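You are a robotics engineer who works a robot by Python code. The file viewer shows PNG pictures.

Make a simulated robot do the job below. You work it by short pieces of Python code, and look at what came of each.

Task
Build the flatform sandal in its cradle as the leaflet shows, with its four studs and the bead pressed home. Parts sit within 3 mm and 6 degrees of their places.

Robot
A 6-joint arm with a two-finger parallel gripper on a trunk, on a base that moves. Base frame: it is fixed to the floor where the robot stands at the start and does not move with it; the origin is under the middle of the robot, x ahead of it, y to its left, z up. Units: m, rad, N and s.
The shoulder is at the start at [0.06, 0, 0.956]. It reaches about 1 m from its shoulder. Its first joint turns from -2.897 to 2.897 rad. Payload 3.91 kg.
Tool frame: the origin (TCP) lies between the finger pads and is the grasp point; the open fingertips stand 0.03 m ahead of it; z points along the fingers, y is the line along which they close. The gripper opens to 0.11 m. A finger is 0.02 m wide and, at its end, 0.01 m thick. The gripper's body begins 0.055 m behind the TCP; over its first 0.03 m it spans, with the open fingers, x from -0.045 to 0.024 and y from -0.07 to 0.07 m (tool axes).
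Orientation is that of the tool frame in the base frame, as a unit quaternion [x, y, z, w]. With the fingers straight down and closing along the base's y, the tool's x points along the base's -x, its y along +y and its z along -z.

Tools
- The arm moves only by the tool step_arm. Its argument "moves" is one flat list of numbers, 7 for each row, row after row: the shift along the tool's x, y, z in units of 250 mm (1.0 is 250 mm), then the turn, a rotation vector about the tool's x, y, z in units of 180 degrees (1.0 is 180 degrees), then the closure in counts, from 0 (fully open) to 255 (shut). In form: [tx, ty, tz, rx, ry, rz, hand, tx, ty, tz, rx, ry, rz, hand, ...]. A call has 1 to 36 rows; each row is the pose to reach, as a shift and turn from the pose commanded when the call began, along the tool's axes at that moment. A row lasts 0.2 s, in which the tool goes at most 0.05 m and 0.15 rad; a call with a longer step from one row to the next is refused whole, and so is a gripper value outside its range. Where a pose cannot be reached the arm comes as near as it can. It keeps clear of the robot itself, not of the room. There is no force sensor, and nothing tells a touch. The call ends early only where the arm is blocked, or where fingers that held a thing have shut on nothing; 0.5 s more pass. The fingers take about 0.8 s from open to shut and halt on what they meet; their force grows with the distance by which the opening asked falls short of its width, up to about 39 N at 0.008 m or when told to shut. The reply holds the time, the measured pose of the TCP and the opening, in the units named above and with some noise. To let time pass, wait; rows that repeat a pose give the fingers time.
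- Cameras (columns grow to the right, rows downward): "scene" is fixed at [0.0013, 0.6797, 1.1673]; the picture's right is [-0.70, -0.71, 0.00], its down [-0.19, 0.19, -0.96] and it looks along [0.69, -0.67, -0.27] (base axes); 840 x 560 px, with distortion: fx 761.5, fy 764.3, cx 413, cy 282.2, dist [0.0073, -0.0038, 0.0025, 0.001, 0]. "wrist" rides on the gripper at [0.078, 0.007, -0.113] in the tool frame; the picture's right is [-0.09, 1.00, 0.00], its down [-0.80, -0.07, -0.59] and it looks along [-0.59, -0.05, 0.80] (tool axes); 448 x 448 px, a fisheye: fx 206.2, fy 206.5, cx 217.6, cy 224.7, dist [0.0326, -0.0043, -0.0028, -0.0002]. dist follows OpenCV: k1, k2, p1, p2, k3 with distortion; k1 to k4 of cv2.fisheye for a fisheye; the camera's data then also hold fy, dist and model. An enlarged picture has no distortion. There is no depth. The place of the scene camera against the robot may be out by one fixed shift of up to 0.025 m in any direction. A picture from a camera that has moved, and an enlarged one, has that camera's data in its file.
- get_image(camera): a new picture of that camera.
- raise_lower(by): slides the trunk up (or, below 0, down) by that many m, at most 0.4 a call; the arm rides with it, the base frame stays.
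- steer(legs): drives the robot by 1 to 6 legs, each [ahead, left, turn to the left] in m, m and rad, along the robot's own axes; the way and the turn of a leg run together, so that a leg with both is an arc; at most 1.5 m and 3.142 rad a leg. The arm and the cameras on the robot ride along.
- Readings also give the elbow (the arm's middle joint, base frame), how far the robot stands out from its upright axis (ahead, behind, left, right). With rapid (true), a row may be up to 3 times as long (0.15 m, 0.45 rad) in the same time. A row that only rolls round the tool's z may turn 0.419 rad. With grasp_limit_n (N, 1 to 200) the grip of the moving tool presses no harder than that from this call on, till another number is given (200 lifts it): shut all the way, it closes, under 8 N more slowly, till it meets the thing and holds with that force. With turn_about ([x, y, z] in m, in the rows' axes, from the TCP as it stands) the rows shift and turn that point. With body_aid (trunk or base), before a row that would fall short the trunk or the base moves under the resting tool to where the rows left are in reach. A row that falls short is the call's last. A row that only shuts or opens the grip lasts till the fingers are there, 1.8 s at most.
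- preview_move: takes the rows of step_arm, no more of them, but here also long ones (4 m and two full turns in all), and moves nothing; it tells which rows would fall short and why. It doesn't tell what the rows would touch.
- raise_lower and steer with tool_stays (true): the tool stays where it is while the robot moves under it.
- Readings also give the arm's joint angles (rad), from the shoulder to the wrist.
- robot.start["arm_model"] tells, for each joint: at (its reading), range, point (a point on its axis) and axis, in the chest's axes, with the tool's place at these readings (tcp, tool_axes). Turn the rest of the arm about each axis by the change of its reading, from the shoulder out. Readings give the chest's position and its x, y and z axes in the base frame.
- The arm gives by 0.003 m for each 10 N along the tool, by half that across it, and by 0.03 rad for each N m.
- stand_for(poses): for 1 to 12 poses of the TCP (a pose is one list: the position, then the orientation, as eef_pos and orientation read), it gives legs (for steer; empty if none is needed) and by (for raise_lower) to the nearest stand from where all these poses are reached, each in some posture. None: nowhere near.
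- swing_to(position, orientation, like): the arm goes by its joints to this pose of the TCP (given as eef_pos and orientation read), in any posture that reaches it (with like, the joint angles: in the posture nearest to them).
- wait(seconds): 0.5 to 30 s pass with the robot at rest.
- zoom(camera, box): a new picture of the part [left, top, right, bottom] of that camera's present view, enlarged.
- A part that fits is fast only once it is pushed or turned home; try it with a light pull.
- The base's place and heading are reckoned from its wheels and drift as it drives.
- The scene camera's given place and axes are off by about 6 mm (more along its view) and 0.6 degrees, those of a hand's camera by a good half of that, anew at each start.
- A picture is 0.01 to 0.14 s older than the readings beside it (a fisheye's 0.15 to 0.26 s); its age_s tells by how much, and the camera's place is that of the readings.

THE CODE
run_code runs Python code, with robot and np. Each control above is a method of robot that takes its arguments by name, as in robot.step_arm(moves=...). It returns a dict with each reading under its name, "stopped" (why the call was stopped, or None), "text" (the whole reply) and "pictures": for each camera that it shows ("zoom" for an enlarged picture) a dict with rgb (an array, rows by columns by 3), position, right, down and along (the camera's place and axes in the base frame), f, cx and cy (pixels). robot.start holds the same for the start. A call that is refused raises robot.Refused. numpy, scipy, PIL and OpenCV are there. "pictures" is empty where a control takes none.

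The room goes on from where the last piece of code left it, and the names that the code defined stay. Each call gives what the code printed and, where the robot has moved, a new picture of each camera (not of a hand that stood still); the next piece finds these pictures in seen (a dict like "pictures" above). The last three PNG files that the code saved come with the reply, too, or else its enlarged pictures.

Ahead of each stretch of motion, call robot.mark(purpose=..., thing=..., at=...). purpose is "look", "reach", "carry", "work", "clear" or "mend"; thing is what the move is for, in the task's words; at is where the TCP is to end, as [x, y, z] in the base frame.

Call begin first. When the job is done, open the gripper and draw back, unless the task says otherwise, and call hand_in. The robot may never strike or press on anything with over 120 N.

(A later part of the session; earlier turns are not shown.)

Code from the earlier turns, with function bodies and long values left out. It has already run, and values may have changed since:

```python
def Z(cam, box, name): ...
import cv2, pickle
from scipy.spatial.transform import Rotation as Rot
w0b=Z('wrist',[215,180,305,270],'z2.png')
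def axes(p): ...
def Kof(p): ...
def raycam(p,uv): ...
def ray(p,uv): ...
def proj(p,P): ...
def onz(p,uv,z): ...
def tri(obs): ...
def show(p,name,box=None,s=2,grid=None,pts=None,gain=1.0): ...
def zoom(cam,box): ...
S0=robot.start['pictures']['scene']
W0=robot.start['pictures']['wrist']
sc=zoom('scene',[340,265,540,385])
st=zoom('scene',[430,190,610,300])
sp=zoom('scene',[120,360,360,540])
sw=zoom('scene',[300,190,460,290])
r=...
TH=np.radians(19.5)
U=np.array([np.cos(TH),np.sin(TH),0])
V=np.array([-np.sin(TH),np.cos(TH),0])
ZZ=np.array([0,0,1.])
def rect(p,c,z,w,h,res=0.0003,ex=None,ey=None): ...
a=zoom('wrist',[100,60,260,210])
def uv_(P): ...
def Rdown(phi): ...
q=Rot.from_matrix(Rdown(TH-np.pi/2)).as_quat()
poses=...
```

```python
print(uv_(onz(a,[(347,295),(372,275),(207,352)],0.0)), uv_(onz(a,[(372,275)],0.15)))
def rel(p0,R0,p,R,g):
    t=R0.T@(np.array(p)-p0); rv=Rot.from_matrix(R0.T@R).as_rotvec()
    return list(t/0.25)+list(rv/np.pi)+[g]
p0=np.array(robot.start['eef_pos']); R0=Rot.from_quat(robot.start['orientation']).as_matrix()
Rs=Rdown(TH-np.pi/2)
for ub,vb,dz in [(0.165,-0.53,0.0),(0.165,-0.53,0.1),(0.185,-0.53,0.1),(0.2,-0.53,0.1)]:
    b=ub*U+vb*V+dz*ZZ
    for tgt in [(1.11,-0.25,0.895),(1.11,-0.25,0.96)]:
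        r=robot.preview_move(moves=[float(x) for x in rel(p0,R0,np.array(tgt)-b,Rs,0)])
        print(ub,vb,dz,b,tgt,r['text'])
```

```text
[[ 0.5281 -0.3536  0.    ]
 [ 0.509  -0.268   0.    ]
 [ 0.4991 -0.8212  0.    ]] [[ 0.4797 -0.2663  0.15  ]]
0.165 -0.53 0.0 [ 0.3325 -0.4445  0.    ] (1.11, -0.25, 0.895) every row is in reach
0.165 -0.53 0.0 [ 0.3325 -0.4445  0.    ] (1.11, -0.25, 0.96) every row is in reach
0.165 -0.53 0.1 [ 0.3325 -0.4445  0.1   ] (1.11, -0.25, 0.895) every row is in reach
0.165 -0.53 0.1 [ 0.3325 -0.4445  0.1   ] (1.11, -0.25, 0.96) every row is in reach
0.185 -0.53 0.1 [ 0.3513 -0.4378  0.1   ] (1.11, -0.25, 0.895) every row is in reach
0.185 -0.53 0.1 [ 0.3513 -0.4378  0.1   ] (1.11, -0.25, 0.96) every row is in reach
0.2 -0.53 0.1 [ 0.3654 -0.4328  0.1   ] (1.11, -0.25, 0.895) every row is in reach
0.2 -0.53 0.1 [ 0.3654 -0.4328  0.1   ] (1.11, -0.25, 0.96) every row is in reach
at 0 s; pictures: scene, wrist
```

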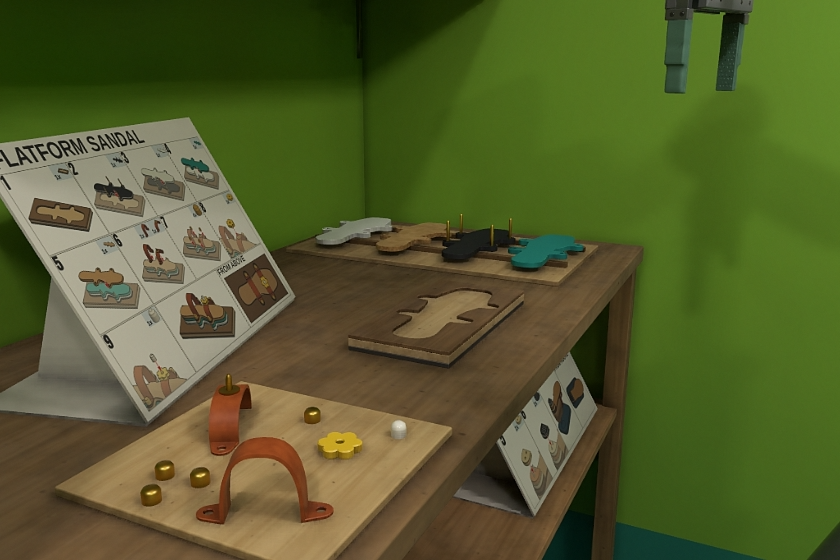

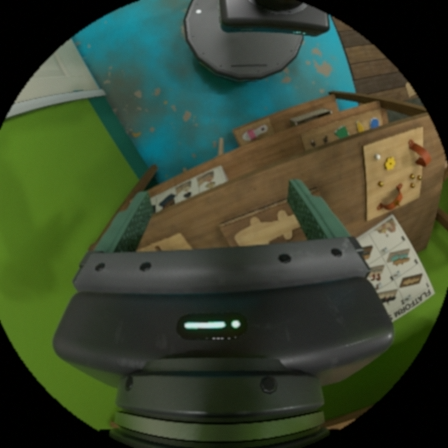

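```python
from scipy.optimize import least_squares
AM=robot.start['arm_model']
def fk(q):
    R=np.eye(3);t=np.zeros(3)
    for i in range(7):
        ax=np.array(AM['axis'][i],float)
        if np.linalg.norm(ax)<.5: continue
        ax/=np.linalg.norm(ax); Ri=Rot.from_rotvec(ax*(q[i]-AM['at'][i])).as_matrix(); pt=np.array(AM['point'][i])
        t=t+R@(pt-Ri@pt); R=R@Ri
    return R@np.array(AM['tcp'])+t, R@np.array(AM['tool_axes']).T
def ik(p,R,q0=None):
    q0=np.array(AM['at']) if q0 is None else np.array(q0)
    def f(q):
        a,b=fk(q); return np.r_[a-p,0.3*Rot.from_matrix(b.T@R).as_rotvec(),q[2],1e-4*(q-q0)]
    s=least_squares(f,q0); return s.x,np.linalg.norm(s.fun[:6])
print(fk(robot.start['joint angles'])[0]+robot.start['chest position'], robot.start['eef_pos'])
for d in (0.74,0.76,0.77,0.78,0.79):
    for z in (0.895,0.96):
        print(d,z,ik(np.array([0.06+d,0,z-0.956]),Rdown(-np.pi/2)))
fing0=zoom('scene',[630,0,780,110])
wf=zoom('wrist',[110,150,330,260]); show(wf,'z1.png',s=2,grid=50)
w0f1=zoom('wrist',[110,170,170,230]); w0f2=zoom('wrist',[270,160,330,220])
show(w0f1,'z2.png',s=2,grid=50); show(w0f2,'z3.png',s=2,grid=50)
print([(p['f'],p['cx'],p['cy']) for p in (wf,w0f1,w0f2)])
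```

```text
[ 0.4083 -0.1592  1.1585] [0.4084, -0.1588, 1.1587]
0.74 0.895 (array([-0.0876,  1.1856, -0.    ,  0.4248,  0.0004,  1.5314, -1.4832]), np.float64(1.320072066805033e-07))
0.74 0.96 (array([-0.0876,  1.1593,  0.    ,  0.2985,  0.0004,  1.6839, -1.4832]), np.float64(1.8029935243621088e-07))
0.76 0.895 (array([-0.0853,  1.2678, -0.    ,  0.254 ,  0.0004,  1.6199, -1.4855]), np.float64(2.0350391048359518e-07))
0.76 0.96 (array([-0.0853,  1.2681,  0.    ,  0.0743,  0.0004,  1.7993, -1.4855]), np.float64(3.567466296016328e-07))
0.77 0.895 (array([-0.0842,  1.3208,  0.    ,  0.1427,  0.0004,  1.6783, -1.4866]), np.float64(2.8041035099422303e-07))
0.77 0.96 (array([-0.0841,  1.3766, -0.    , -0.1564,  0.0004,  1.9215, -1.4865]), np.float64(1.3924868410309485e-06))
0.78 0.895 (array([-0.0831,  1.395 ,  0.    , -0.0153,  0.0004,  1.762 , -1.4876]), np.float64(5.217207037466815e-07))
0.78 0.96 (array([-0.0838,  1.4235,  0.    , -0.2538, -0.0001,  1.9587, -1.487 ]), np.float64(0.007280346262644923))
0.79 0.895 (array([-0.0824,  1.5058,  0.    , -0.2539,  0.0002,  1.8832, -1.4884]), np.float64(0.0035169158228394895))
0.79 0.96 (array([-0.0836,  1.4258,  0.    , -0.2537, -0.0006,  1.9414, -1.4875]), np.float64(0.015336584484864971))
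[(365.9, 217.8, 265.4), (1284.5, 749.4, 396.0), (1238.5, -321.5, 459.3)]
at 0 s; pictures: z1.png, z2.png, z3.png
```

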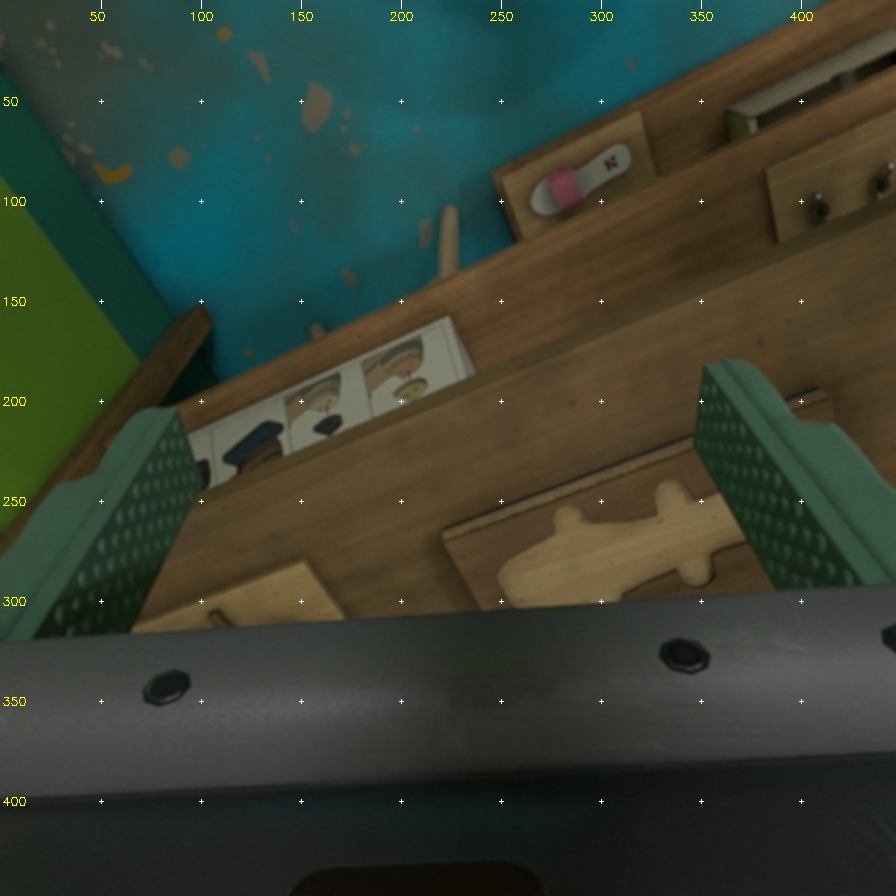

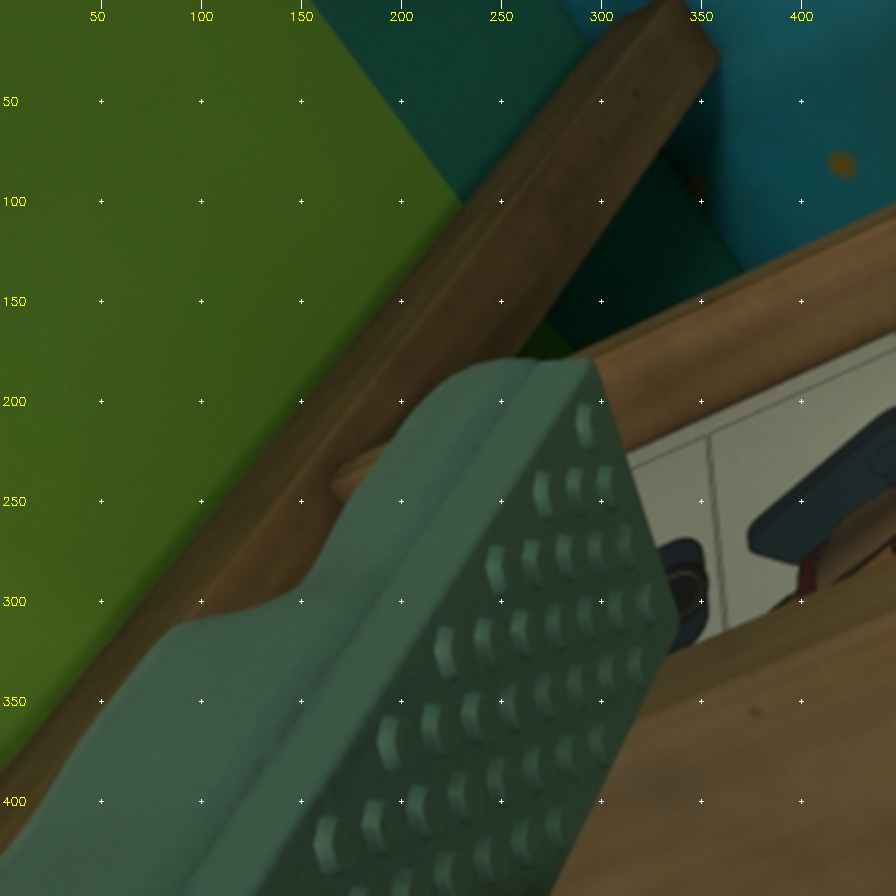

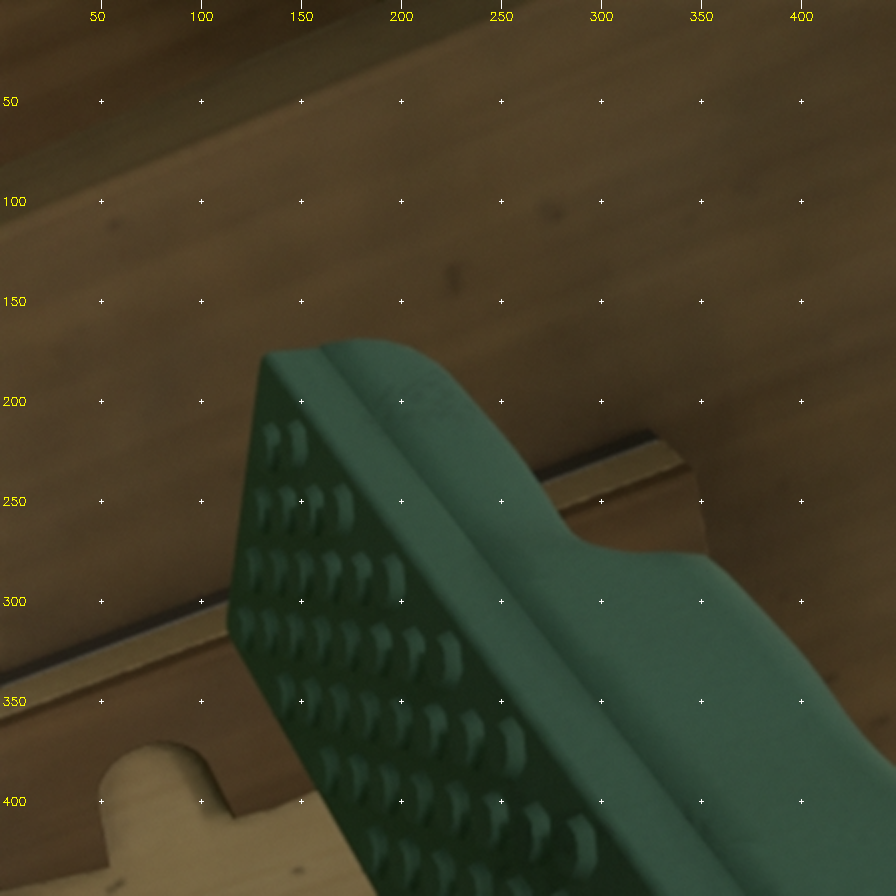

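```python
def tips(gap,z=0.03): return np.array([[0.01,-gap/2,z],[-0.01,-gap/2,z],[0.01,gap/2,z],[-0.01,gap/2,z]])
T=p0+tips(0.11)@R0.T
print(proj(w0f1,T[:2]),'obs (296,179),(339,314)')
print(proj(w0f2,T[2:]),'obs (130,175),(112,314)')
print(proj(fing0,T),fing0['f'],'obs (559,465),(474,464)')
print('cam in tool',R0.T@(W0['position']-p0)); print(R0.T@axes(W0))
SZ={}
for n,b in dict(cr1=[340,285,480,378],cr2=[400,265,540,358],wh=[300,195,440,288],bk=[410,195,550,288],te=[480,205,620,298],s1=[125,435,265,528],s2=[205,430,345,523],s3=[170,365,310,458],s4=[285,385,425,478]).items():
    SZ[n]=zoom('scene',b)
show(SZ['cr1'],'z1.png',s=1.5,grid=50,gain=1.3);show(SZ['cr2'],'z2.png',s=1.5,grid=50,gain=1.3);show(SZ['bk'],'z3.png',s=1.5,grid=50,gain=1.5)
```

```text
[[300.2701 185.0783]
 [344.81   320.1908]] obs (296,179),(339,314)
[[115.4241 184.9747]
 [ 97.4711 325.0805]] obs (130,175),(112,314)
[[506.7286 528.2118]
 [421.5157 525.5064]
 [274.595  543.384 ]
 [185.553  540.1826]] 3913.0 obs (559,465),(474,464)
cam in tool [ 0.0782  0.0072 -0.1133]
[[-0.0893 -0.8012 -0.5917]
 [ 0.996  -0.0707 -0.0545]
 [ 0.0018 -0.5942  0.8043]]
at 0 s; pictures: z1.png, z2.png, z3.png
```

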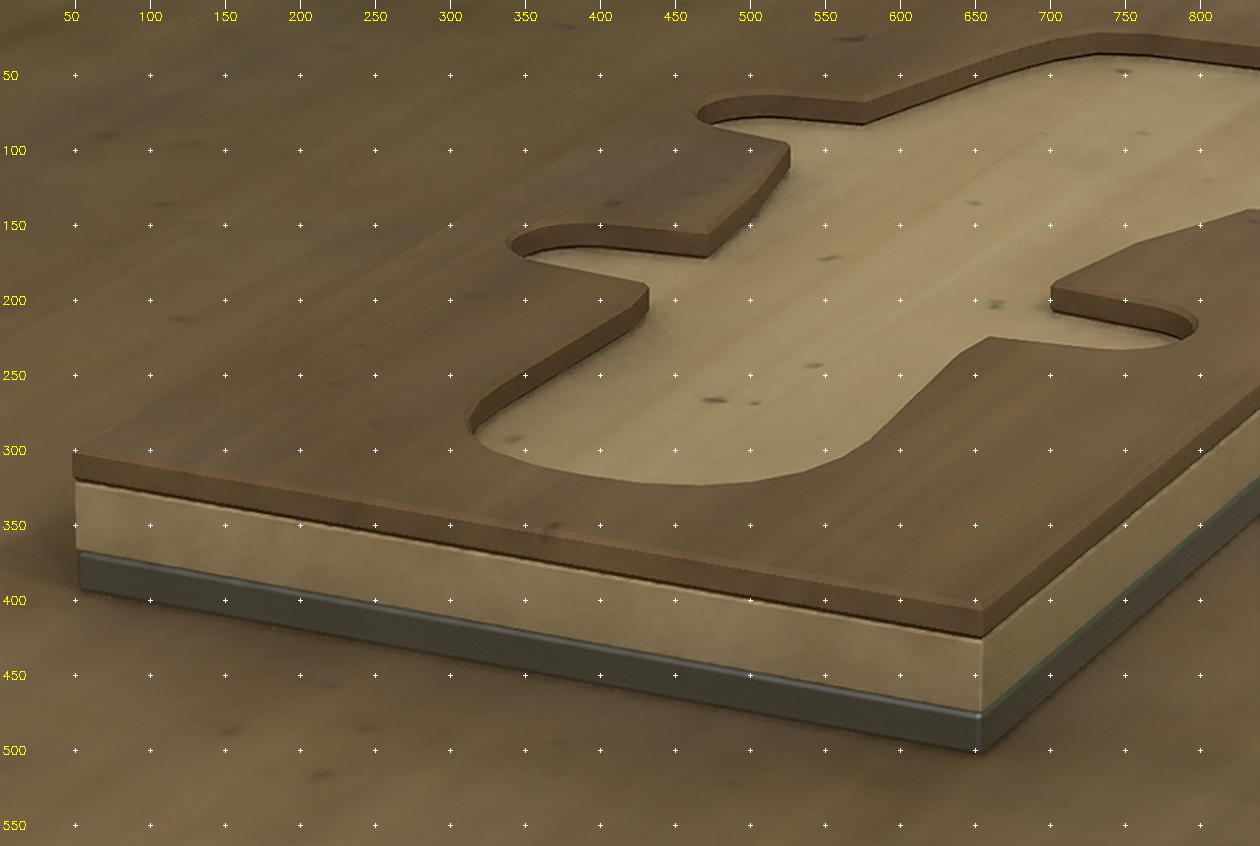

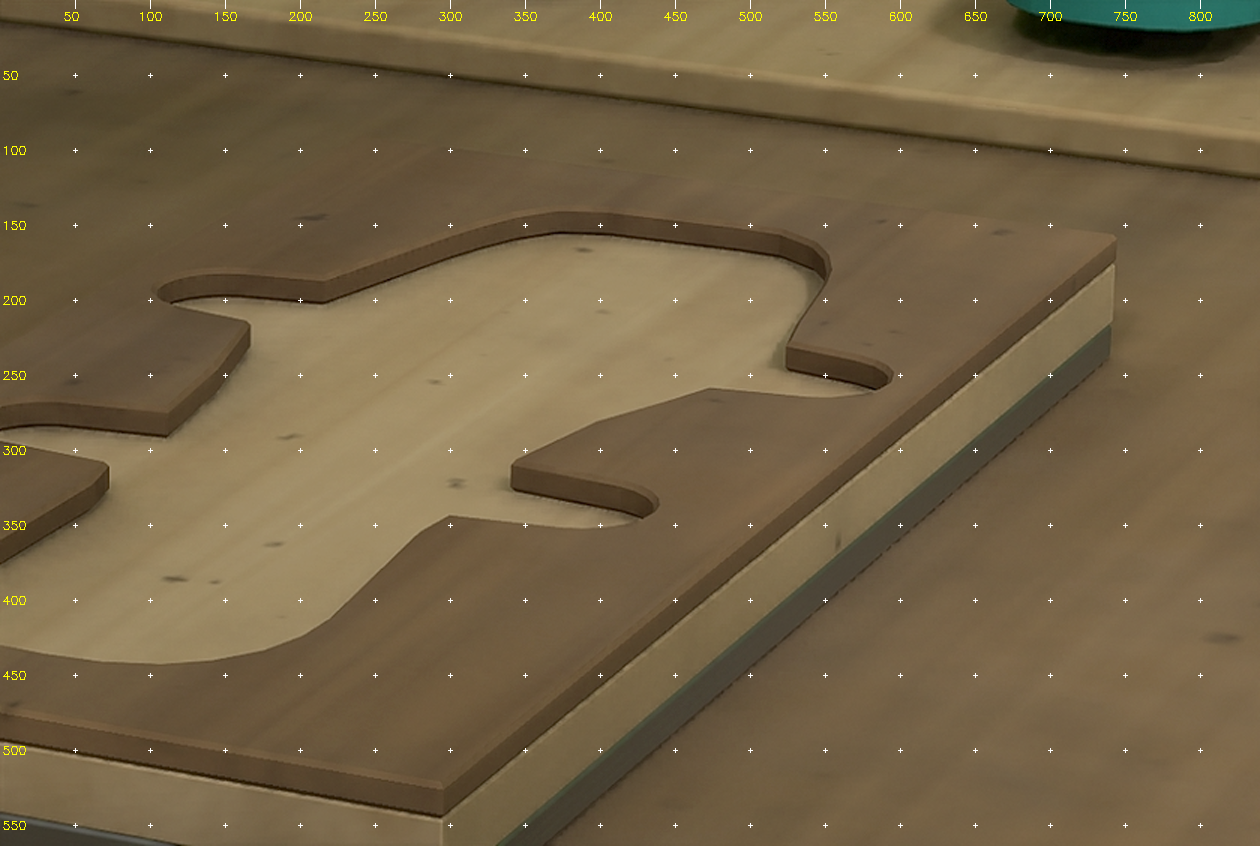

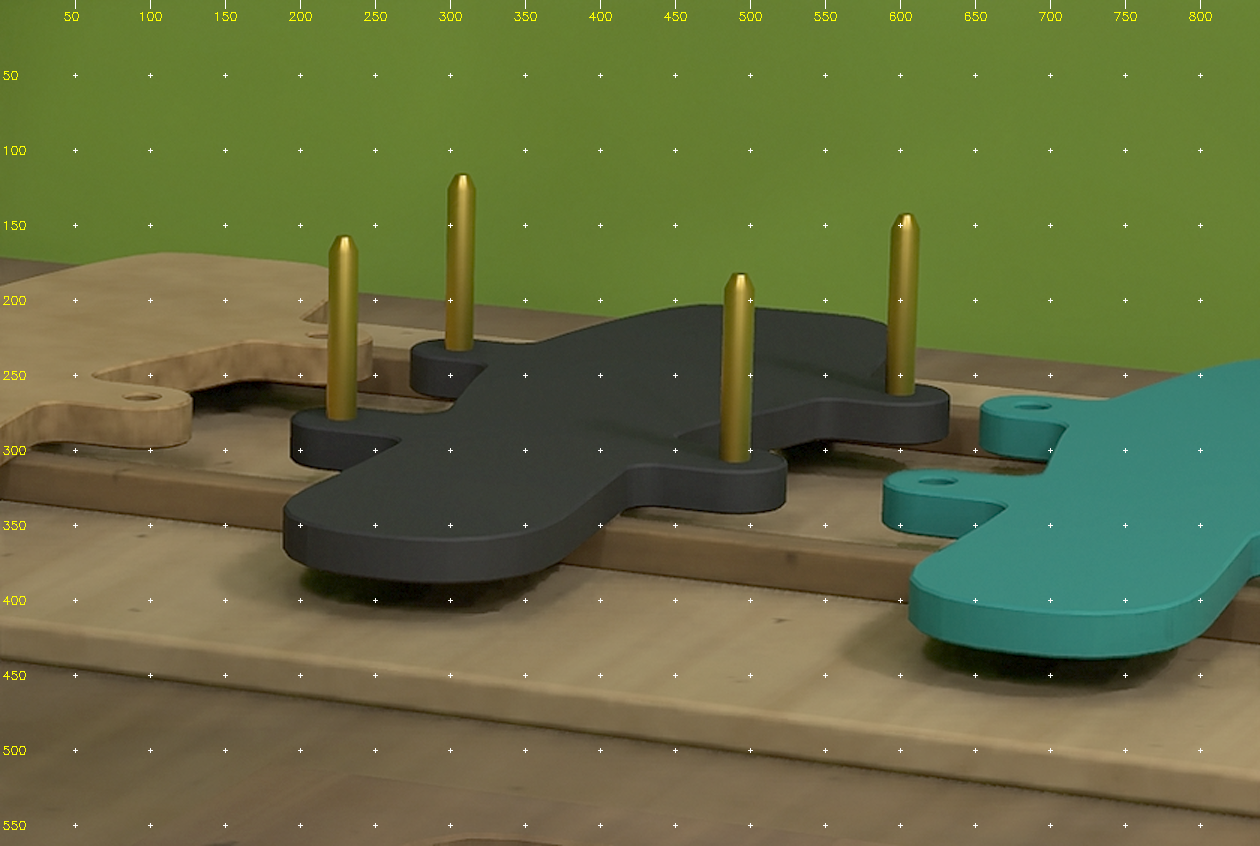

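```python
LOG=[dict(robot.start)]
def rep(r):
    LOG.append({k:v for k,v in r.items()})
    print('#',len(LOG)-1,'stopped',r['stopped'],'t',r['clock'],'pos',r['eef_pos'],'q',r['orientation'],'gap',r['finger_gap'],'joints',r['joint angles'],'base',r['robot x, y, heading'],'chest',r['chest position'])
    return r
e=0.603*U-0.549*V+1.159*ZZ
robot.mark(purpose='reach',thing='black outsole with the four pins',at=[float(x) for x in e])
r=rep(robot.steer(legs=[[0.2595,-0.353,float(TH)]]))
print(r['text'])
```

```text
# 1 stopped None t 2.9 pos [0.7485, -0.3153, 1.1599] q [-0.168, 0.986, 0.0, -0.001] gap 0.1102 joints [0.257, 0.15, 0.0, 1.353, 0.0, 1.641, -0.257] base [0.3095, -0.3051, 0.341] chest [0.3109, -0.3017, 0.9569]
clock: 2.9
eef_pos: [0.7485, -0.3153, 1.1599]
orientation: [-0.168, 0.986, 0.0, -0.001]
finger_gap: 0.1102
joint angles: [0.257, 0.15, 0.0, 1.353, 0.0, 1.641, -0.257]
elbow: [0.3814, -0.2794, 1.3881]
trunk travel left (down, up): [-0.371, 0.169]
robot x, y, heading: [0.3095, -0.3051, 0.341]
stands out: [0.464, 0.28, 0.28, 0.28]
chest position: [0.3109, -0.3017, 0.9569]
chest axes: [[0.9433, 0.332, -0.0004], [-0.332, 0.9433, 0.0004], [0.0005, -0.0002, 1.0]]
at 3 s; pictures: scene, wrist
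```

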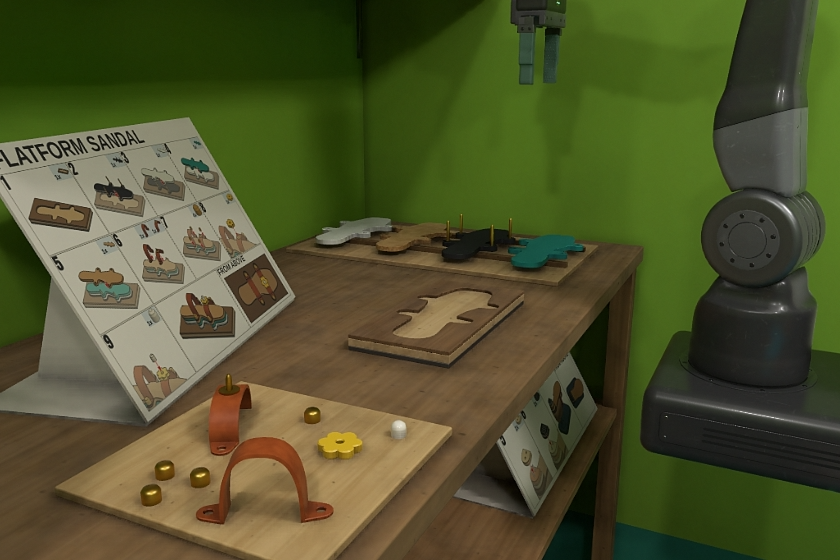

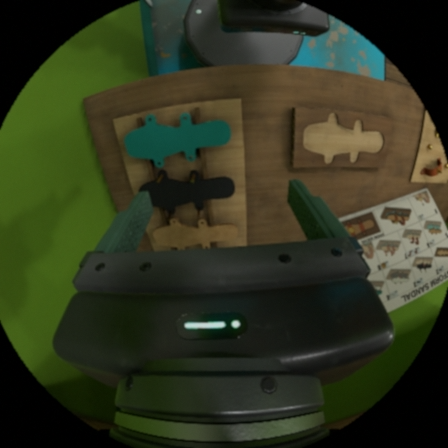

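```python
W1=seen['wrist']
def zoomat(cam,P,size,ref=None):
    ref=seen[cam] if ref is None else ref
    c=proj(ref,P)[0] if len(P)==3 else P
    if cam=='scene': w,h,W,H=size,size*2/3,840,560
    else: w,h,W,H=size,size,448,448
    l=min(max(c[0]-w/2,0),W-w); t=min(max(c[1]-h/2,0),H-h)
    return zoom(cam,[l,t,l+w,t+h])
w1t=zoom('wrist',[135,105,205,175]); w1b=zoom('wrist',[145,160,220,235]); w1c=zoom('wrist',[292,105,385,170])
fing1=zoom('scene',[470,10,610,103])
print([(p['f'],p['cx'],p['cy']) for p in (w1t,w1b,w1c)])
show(w1t,'z1.png',s=2,grid=50,gain=1.5);show(w1b,'z2.png',s=2,grid=50,gain=1.8);show(w1c,'z3.png',s=2,grid=50,gain=1.4)
```

```text
[(1018.2, 496.7, 697.6), (1150.3, 434.4, 387.2), (551.2, -212.1, 537.2)]
at 3 s; pictures: z1.png, z2.png, z3.png
```

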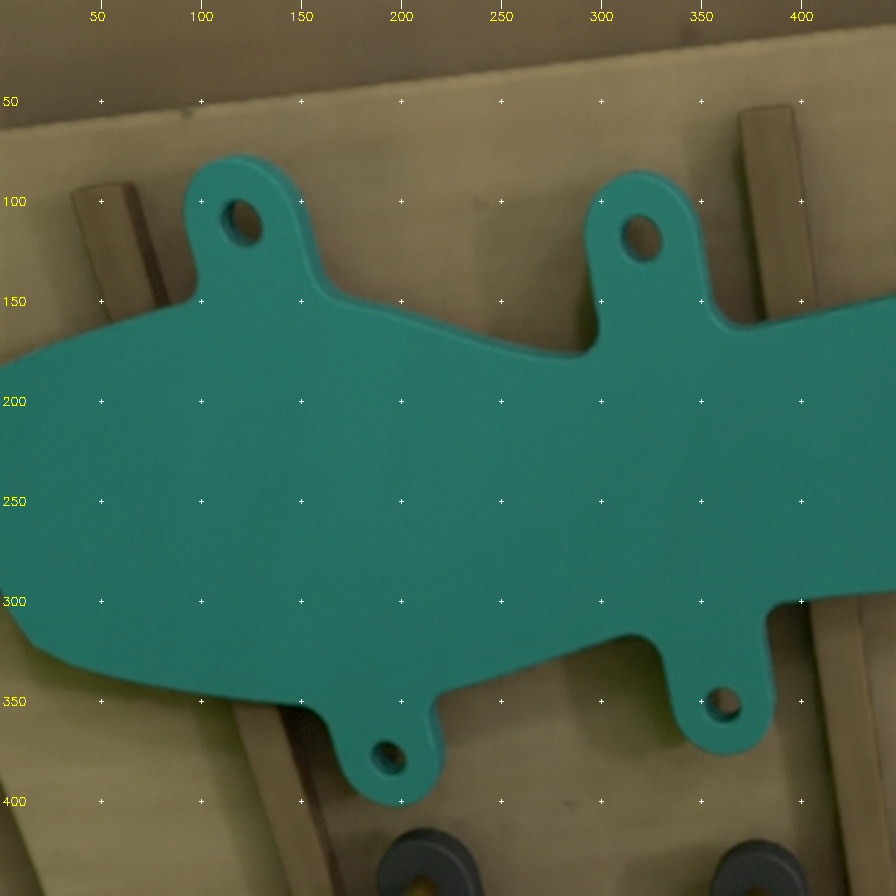

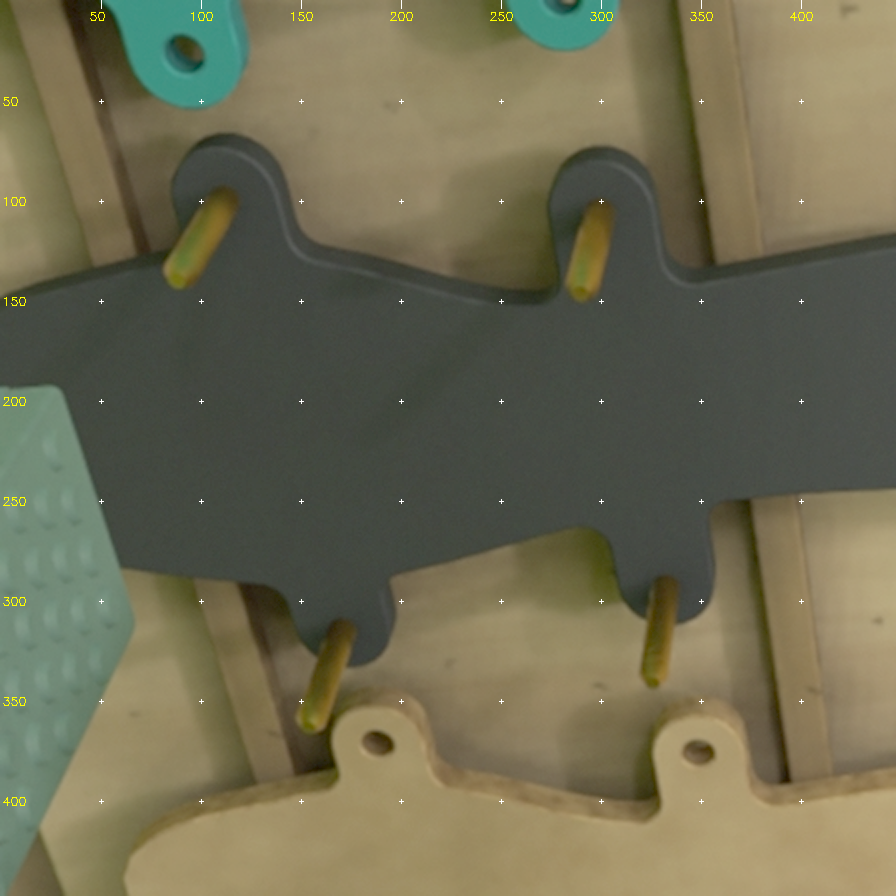

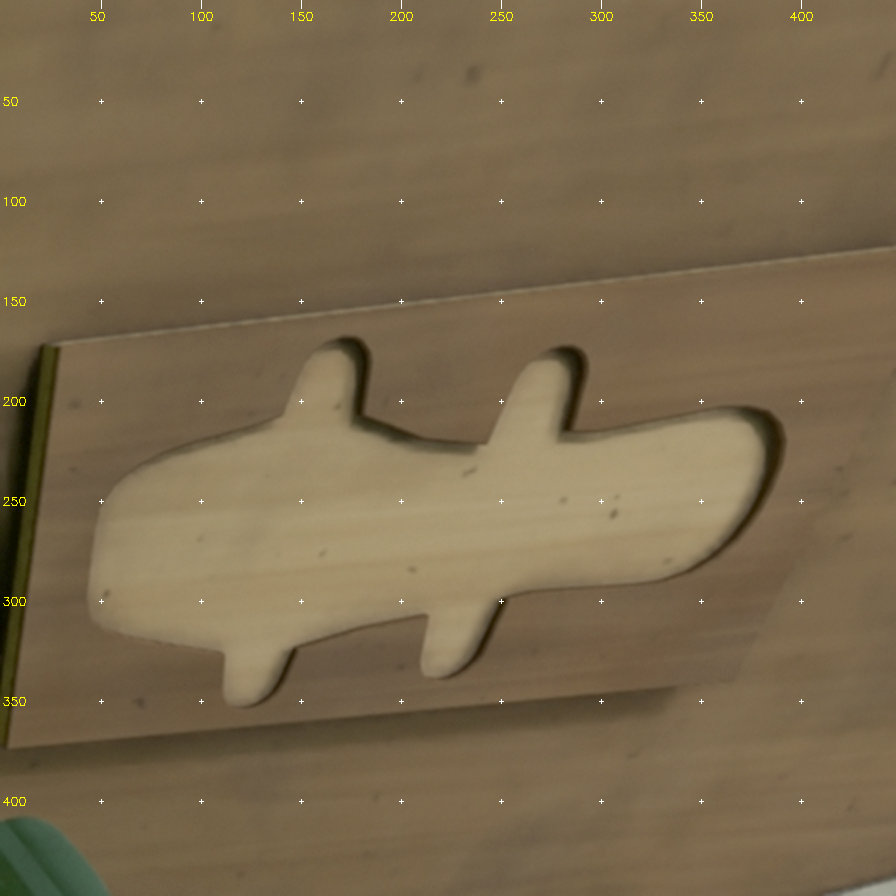

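```python
def pose(r): return np.array(r['eef_pos']),Rot.from_quat(r['orientation']).as_matrix()
p1,R1=pose(LOG[1]); print(R1.T@(W1['position']-p1)); print(R1.T@axes(W1))
w1c1=zoom('wrist',[292,108,345,168]); w1c2=zoom('wrist',[335,112,385,165])
show(w1c1,'z1.png',s=2,grid=50,gain=1.4);show(w1c2,'z2.png',s=2,grid=50,gain=1.4);show(fing1,'z3.png',box=[250,300,560,480],s=4,grid=20,gain=1.6)
```

```text
[ 0.0785  0.0067 -0.1124]
[[-0.0886 -0.8005 -0.5928]
 [ 0.9961 -0.0712 -0.0528]
 [ 0.     -0.5951  0.8036]]
at 3 s; pictures: z1.png, z2.png, z3.png
```

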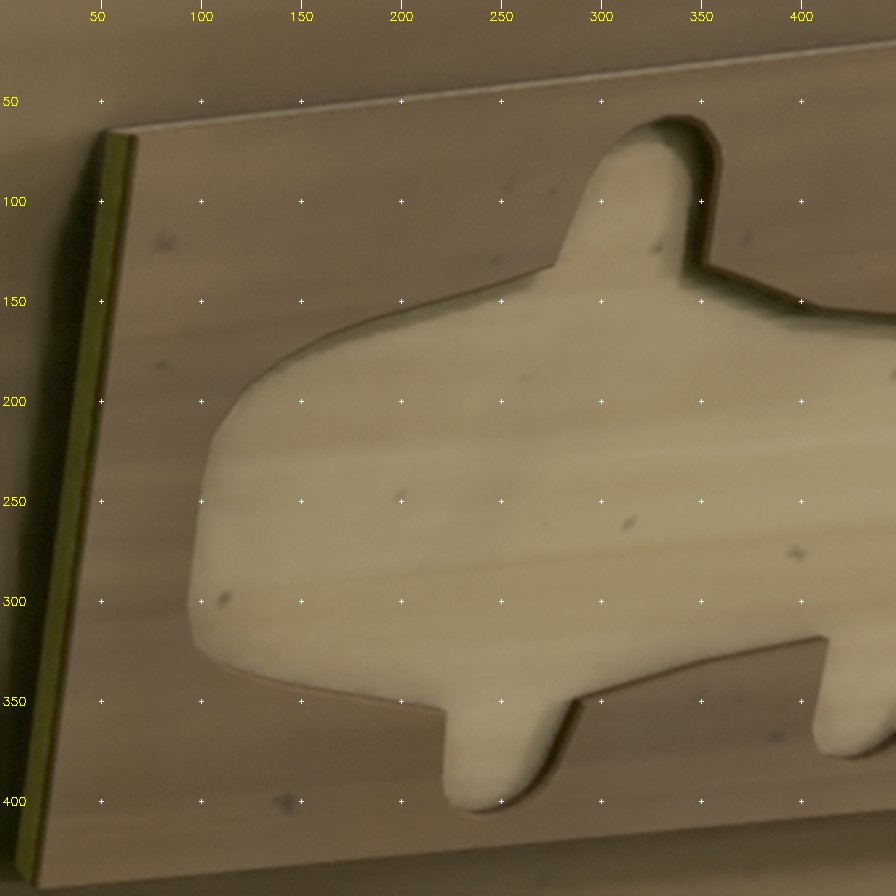

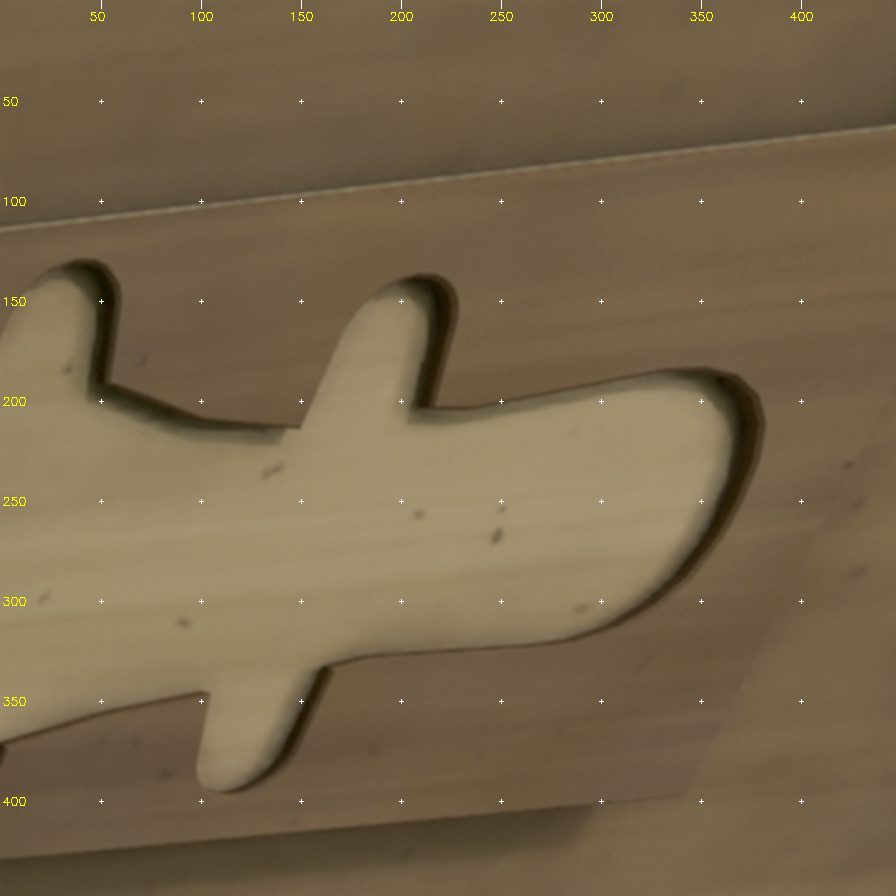

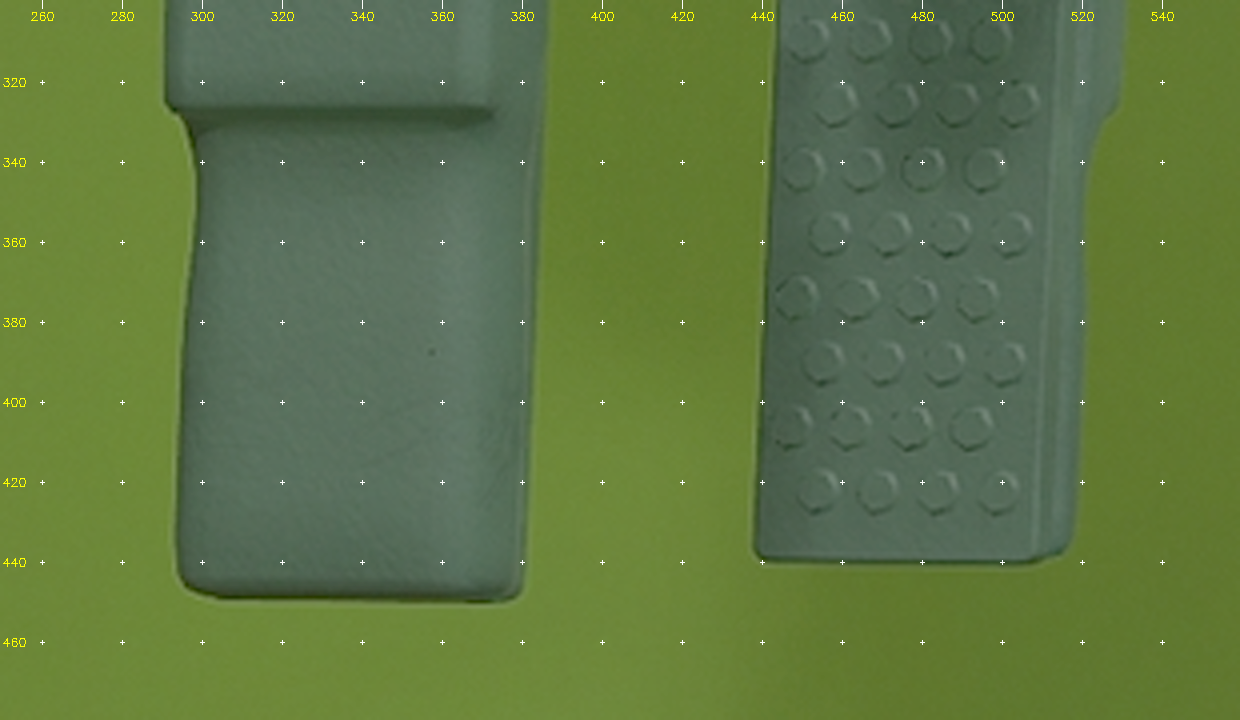

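```python
from scipy import ndimage as ndi
def orth(R):
    a,_,b=np.linalg.svd(R); return a@b
def mount():
    Ms=[];ts=[]
    for r in LOG:
        w=r.get('W')
        if w is None: continue
        p,R=pose(r); Ms.append(R.T@axes(w)); ts.append(R.T@(w['position']-p))
    return np.mean(ts,0),orth(np.mean(Ms,0))
LOG[0]['W']=W0; LOG[1]['W']=W1
MT,MR=mount()
def toolof(w):
    R=axes(w)@MR.T; return w['position']-R@MT,R
def knot(p,uv,r=7):
    g=p['rgb'].astype(float).mean(2); c=np.array(uv,float)
    for it in range(4):
        x0,y0=int(round(c[0])),int(round(c[1]))
        ys,xs=np.mgrid[max(y0-2*r,0):min(y0+2*r+1,g.shape[0]),max(x0-2*r,0):min(x0+2*r+1,g.shape[1])]
        s=g[ys,xs]; d=np.hypot(xs-c[0],ys-c[1]); bg=np.median(s[(d<1.5*r)])
        w=np.clip(bg-s-0.3*(bg-s[d<r].min()),0,None)*(d<r*1.3)
        c=np.array([(w*xs).sum(),(w*ys).sum()])/w.sum()
    return c
OBS=[]   # (name, pic, uv, sigma px, k)  k=None for scene
FOBS=[]  # finger corners: (pic, uv, sx, sy, gap, wristpic, k)
def isw(p): return p['rgb'].shape[0]==p['rgb'].shape[1]
def add(p,k,sig=1.0,**kw):
    for n,uv in kw.items():
        if n[0]=='K':
            u2=knot(p,uv)
            if np.linalg.norm(u2-uv)>3: print('knot moved',n,uv,u2)
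            else: uv=u2
        OBS.append((n,p,np.array(uv,float),sig,k))
add(SZ['cr1'],None,K1=(475.7,266.4),K2=(541.7,243.2),K3=(663.7,202.5),K4=(551.7,171.8),K5=(649,135),K9=(342.4,292.4))
add(SZ['cr2'],None,K6=(388.4,166.4),K7=(208.4,144.4),K8=(668.4,154.4))
add(w1c2,1,0.6,K1=(247.5,267.5),K2=(208.5,256.5),K3=(136,234.5),K4=(91,310.5),K9=(290,304))
add(w1c1,1,0.6,K4=(398,276),K5=(314,261),K6=(111.5,298.5),K7=(143,400.5),K8=(81.5,121))
add(w1t,1,0.7,tFN=(119.8,110.7),tRN=(320.3,118.5),tFF=(193.5,378),tRF=(361,351.3))
add(st,None,1.0,tRF=(392,295),tFF=(441,257),tRN=(615,319),tFN=(688,283))
add(w1b,1,1.0,pFN=(88.5,139),pRN=(290,145),pFF=(155,362),pRF=(325.5,339.5),cRN=(348.3,375.5))
add(SZ['bk'],None,1.0,pRF=(229.5,157.2),pFF=(308.3,116),pRN=(493.5,182),pFN=(604.5,142),cRN=(94.5,264.6),tRF=(625.2,320.8),tFF=(688.5,270.8))
add(w0b,0,0.8,K2=(376,204),K3=(304,209),K4=(303,254),K5=(241,263),K6=(124,312),K8=(46,256))
FOBS+=[(w0f1,(296,179),1,-1,0.11,W0,0),(w0f1,(339,314),-1,-1,0.11,W0,0),(w0f2,(130,175),1,1,0.11,W0,0),(w0f2,(112,314),-1,1,0.11,W0,0),
       (fing0,(559,465),1,-1,0.11,W0,0),(fing0,(474,464),-1,-1,0.11,W0,0),
       (fing1,(507,440),1,-1,0.11,W1,1),(fing1,(438,439.5),-1,-1,0.11,W1,1),(fing1,(380.2,450),1,1,0.11,W1,1)]
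CAL=dict(s=np.zeros(6),m=np.zeros(6),v={},f=np.zeros(3),X={})
BASE_FREE={0}
def viewfix(p,R,d):
    return p+d[:3],Rot.from_rotvec(d[3:]).as_matrix()@R
def campose(p,k,C):
    R=p['_R'] if '_R' in p else p.setdefault('_R',axes(p)); o=np.array(p['position'])
    if not isw(p): return viewfix(o,R,C['s'])
    o,R=o+R@C['m'][:3],R@Rot.from_rotvec(C['m'][3:]).as_matrix()
    return viewfix(o,R,C['v'][k]) if k in C['v'] else (o,R)
def cal(p,k=None,C=None):
    o,R=campose(p,k,CAL if C is None else C); q={a:b for a,b in p.items() if a!='_R'}
    q.update(position=o,right=R[:,0],down=R[:,1],along=R[:,2]); return q
def pp(p,o,R,X):
    c=(X-o)@R; return c[:2]/c[2]*p['f']+[p['cx'],p['cy']]
LEVEL=[['K1','K2','K3','K4','K5','K6','K9'],['K7','K8'],['tFN','tRN','tFF','tRF'],['pFN','pRN','pFF','pRF']]
def BA(sv=(0.0003,0.001),verbose=True):
    names=sorted({o[0] for o in OBS}); ks=sorted({o[4] for o in OBS if o[4] is not None}|{o[6] for o in FOBS})
    names=[n for n in names if len({o[4] for o in OBS if o[0]==n})>1]
    X0=[CAL['X'][n] if n in CAL['X'] else tri([(cal(o[1],o[4]),o[2]) for o in OBS if o[0]==n])[0] for n in names]
    x0=np.r_[CAL['s'],CAL['m'],CAL['f'],np.ravel([CAL['v'].get(k,np.zeros(6)) for k in ks]),np.ravel(X0)]
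    def un(x):
        return dict(s=x[:6],m=x[6:12],f=x[12:15],v={k:x[15+6*i:21+6*i] for i,k in enumerate(ks)},X=dict(zip(names,x[15+6*len(ks):].reshape(-1,3))))
    ob=[o for o in OBS if o[0] in names]
    def f(x):
        C=un(x); r=[]; cache={}
        def cp(p,k):
            key=(isw(p),k if isw(p) else None)
            if key not in cache: cache[key]=campose(p,k,C)
            return cache[key]
        for n,p,uv,s,k in ob: r.append((pp(p,*cp(p,k),C['X'][n])-uv)/s)
        for p,uv,sx,sy,gap,w,k in FOBS:
            key=('t',k)
            if key not in cache:
                o,R=viewfix(w['position'],w['_R'] if '_R' in w else w.setdefault('_R',axes(w)),C['v'][k]); R=R@MR.T; cache[key]=(o-R@MT,R)
            o,R=cache[key]
            X=o+R@np.array([sx*(0.01+C['f'][0]),sy*(gap/2+C['f'][1]),0.03+C['f'][2]])
            r.append((pp(p,*cp(p,k),X)-uv)/1.5)
        r+=[C['s']/np.r_[[0.02]*3,[0.01]*3],C['m']/np.r_[[0.003]*3,[0.006]*3],C['f']/[0.0003,0.0007,0.0003]]
        for k in ks: r.append(C['v'][k]/(np.r_[0.015,0.015,sv[0],sv[1],sv[1],0.02] if k in BASE_FREE else np.r_[[sv[0]]*3,[sv[1]]*3]))
        for g in LEVEL:
            z=np.array([C['X'][n][2] for n in g if n in C['X']])
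            if len(z)>1: r.append((z-z.mean())/0.00015)
        return np.concatenate(r)
    s=least_squares(f,x0,x_scale=0.001,loss='soft_l1',f_scale=2.0); CAL.update(un(s.x))
    sd=un(np.sqrt(np.diag(np.linalg.inv(s.jac.T@s.jac))))
    if verbose:
        print('cost',s.cost,'n',len(s.fun),len(s.x))
        for n in 'smf': print(n,CAL[n]*1000,'+-',np.round(sd[n]*1000,2))
        for k in ks: print('view',k,np.round(CAL['v'][k]*1000,2))
        for n in names: print(n,CAL['X'][n],'+-',np.round(sd['X'][n]*1000,2))
    for i,o in enumerate(ob):
        if np.abs(s.fun[2*i:2*i+2]).max()>2: print('res',o[0],o[4],s.fun[2*i:2*i+2]*o[3])
    j=2*len(ob); print('finger res',np.round(s.fun[j:j+2*len(FOBS)]*1.5,1))
BA()
```

```text
knot moved K6 (388.4, 166.4) [388.5209 154.9965]
knot moved K9 (290, 304) [295.5638 315.8015]
knot moved K3 (304, 209) [294.4033 200.0736]
knot moved K5 (241, 263) [241.9854 266.1814]
knot moved K6 (124, 312) [118.3889 324.4778]
cost 7.22224097492363 n 152 81
s [ 9.8268 -3.7183 -9.2978  3.3984  3.3946  3.0902] +- [7.38 9.42 1.57 1.65 1.35 2.08]
m [ 0.0113  2.1847  1.4734  6.669  -3.3272  1.951 ] +- [0.44 0.46 1.48 2.13 2.41 1.43]
f [-0.2319  0.7131 -0.0013] +- [0.12 0.51 0.3 ]
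view 0 [ 1.31  0.24 -0.03 -0.12  0.24 -3.71]
view 1 [-0.    0.    0.03 -0.08 -0.08 -0.  ]
K1 [0.6528 0.0384 0.8393] +- [1.46 3.4  2.84]
K2 [0.6534 0.0178 0.8393] +- [1.41 3.2  2.84]
K3 [ 0.6538 -0.0204  0.8393] +- [1.36 2.85 2.84]
K4 [ 0.6859 -0.0184  0.8392] +- [1.19 2.87 2.84]
K5 [ 0.6891 -0.0535  0.8393] +- [1.13 2.55 2.84]
K6 [ 0.7204 -0.122   0.8392] +- [0.93 1.94 2.83]
K7 [ 0.752  -0.0918  0.8443] +- [0.93 2.21 2.78]
K8 [ 0.6691 -0.1652  0.8442] +- [1.1  1.55 2.78]
K9 [0.6608 0.0693 0.8392] +- [1.46 3.69 2.84]
cRN [ 0.9765 -0.2994  0.8499] +- [2.38 0.99 2.78]
pFF [ 0.9623 -0.3804  0.8874] +- [2.23 1.1  2.41]
pFN [ 0.8705 -0.4136  0.8874] +- [1.41 1.2  2.41]
pRF [ 0.9347 -0.3149  0.8873] +- [1.97 0.85 2.41]
pRN [ 0.8553 -0.3431  0.8873] +- [1.28 0.78 2.4 ]
tFF [ 0.844  -0.4233  0.8499] +- [1.25 1.26 2.74]
tFN [ 0.7519 -0.4562  0.8499] +- [0.77 1.48 2.74]
tRF [ 0.816  -0.3572  0.8499] +- [1.03 0.81 2.73]
tRN [ 0.7365 -0.3856  0.8499] +- [0.75 0.93 2.74]
finger res [-0.6  0.4  0.9 -0.6 -0.1 -0.  -0.1  0.5  0.1  0.5  0.1 -0.5  0.9  0.4
 -0.7  0.2 -0.  -0.7]
at 3 s; pictures: none, as the robot has not moved
```

```python
def frame4(pre,X=None):
    X=CAL['X'] if X is None else X
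    FN,FF,RN,RF=[X[pre+n] for n in ('FN','FF','RN','RF')]
    c=(FN+FF+RN+RF)/4; a=((FN+FF)-(RN+RF))/2; b1=FF-FN;b2=RF-RN
    return c,np.degrees(np.arctan2(a[1],a[0]))+90,np.degrees(np.arctan2(b1[1],b1[0])),np.degrees(np.arctan2(b2[1],b2[0])),np.linalg.norm(a),np.linalg.norm(b1),np.linalg.norm(b2)
print(frame4('t'));print(frame4('p'))
w1T=zoom('wrist',[120,95,238,190])
ct=frame4('t')[0]
A=rect(cal(w1T,1),ct,ct[2],0.28,0.14,res=0.00025)
m=((A[...,1].astype(int)-A[...,0])>22).astype(np.uint8)
lab,n=ndi.label(m); m=(lab==lab[280,560]); print('com',(np.array(ndi.center_of_mass(m))[::-1]-[560,280])*0.25)
for x in range(-125,110,5):
    col=np.nonzero(ndi.binary_fill_holes(m)[:,560+4*x])[0]
    if len(col): print(x,(col.min()-280)/4,(col.max()-280)/4,(col.max()-col.min())/4)
B=rect(cal(w1c,1),(0.675,-0.04),0.8442,0.28,0.14,res=0.00025)
show(np.vstack([A,B]),'z1.png',s=1,grid=40,gain=1.4)
```

```text
(array([ 0.7871, -0.4056,  0.8499]), np.float64(17.57344149045545), np.float64(19.68129598750156), np.float64(19.674543506428698), np.float64(0.07169629517882563), np.float64(0.0978442584148288), np.float64(0.0844182734666915))
(array([ 0.9057, -0.363 ,  0.8874]), np.float64(17.447903321289928), np.float64(19.890475252895907), np.float64(19.5729500466327), np.float64(0.07128537242924726), np.float64(0.09769330417149553), np.float64(0.08432371155993794))
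com [-2.4721  0.8276]
-120 -13.5 17.25 30.75
-115 -19.5 23.25 42.75
-110 -22.5 26.25 48.75
-105 -24.0 27.75 51.75
-100 -24.75 28.5 53.25
-95 -25.25 28.75 54.0
-90 -25.0 28.5 53.5
-85 -24.75 28.0 52.75
-80 -24.5 27.5 52.0
-75 -24.5 27.0 51.5
-70 -24.25 26.5 50.75
-65 -24.0 26.0 50.0
-60 -24.25 25.5 49.75
-55 -24.75 25.25 50.0
-50 -24.75 25.5 50.25
-45 -47.0 46.25 93.25
-40 -52.25 50.5 102.75
-35 -53.5 51.25 104.75
-30 -51.75 49.5 101.25
-25 -45.25 42.0 87.25
-20 -28.0 23.5 51.5
-15 -28.25 24.0 52.25
-10 -29.5 25.5 55.0
-5 -30.5 27.25 57.75
0 -31.25 29.25 60.5
5 -32.5 31.5 64.0
10 -33.5 33.5 67.0
15 -34.5 35.0 69.5
20 -35.25 36.75 72.0
25 -49.75 55.0 104.75
30 -55.75 59.5 115.25
35 -57.75 60.25 118.0
40 -57.0 59.25 116.25
45 -53.0 55.25 108.25
50 -35.75 39.0 74.75
55 -34.75 38.25 73.0
60 -33.25 37.25 70.5
65 -32.5 36.5 69.0
70 -31.25 35.75 67.0
75 -30.0 34.75 64.75
80 -28.5 33.75 62.25
85 -26.75 32.25 59.0
90 -25.0 30.5 55.5
95 -23.0 28.25 51.25
100 -19.5 24.5 44.0
at 3 s; pictures: z1.png
```

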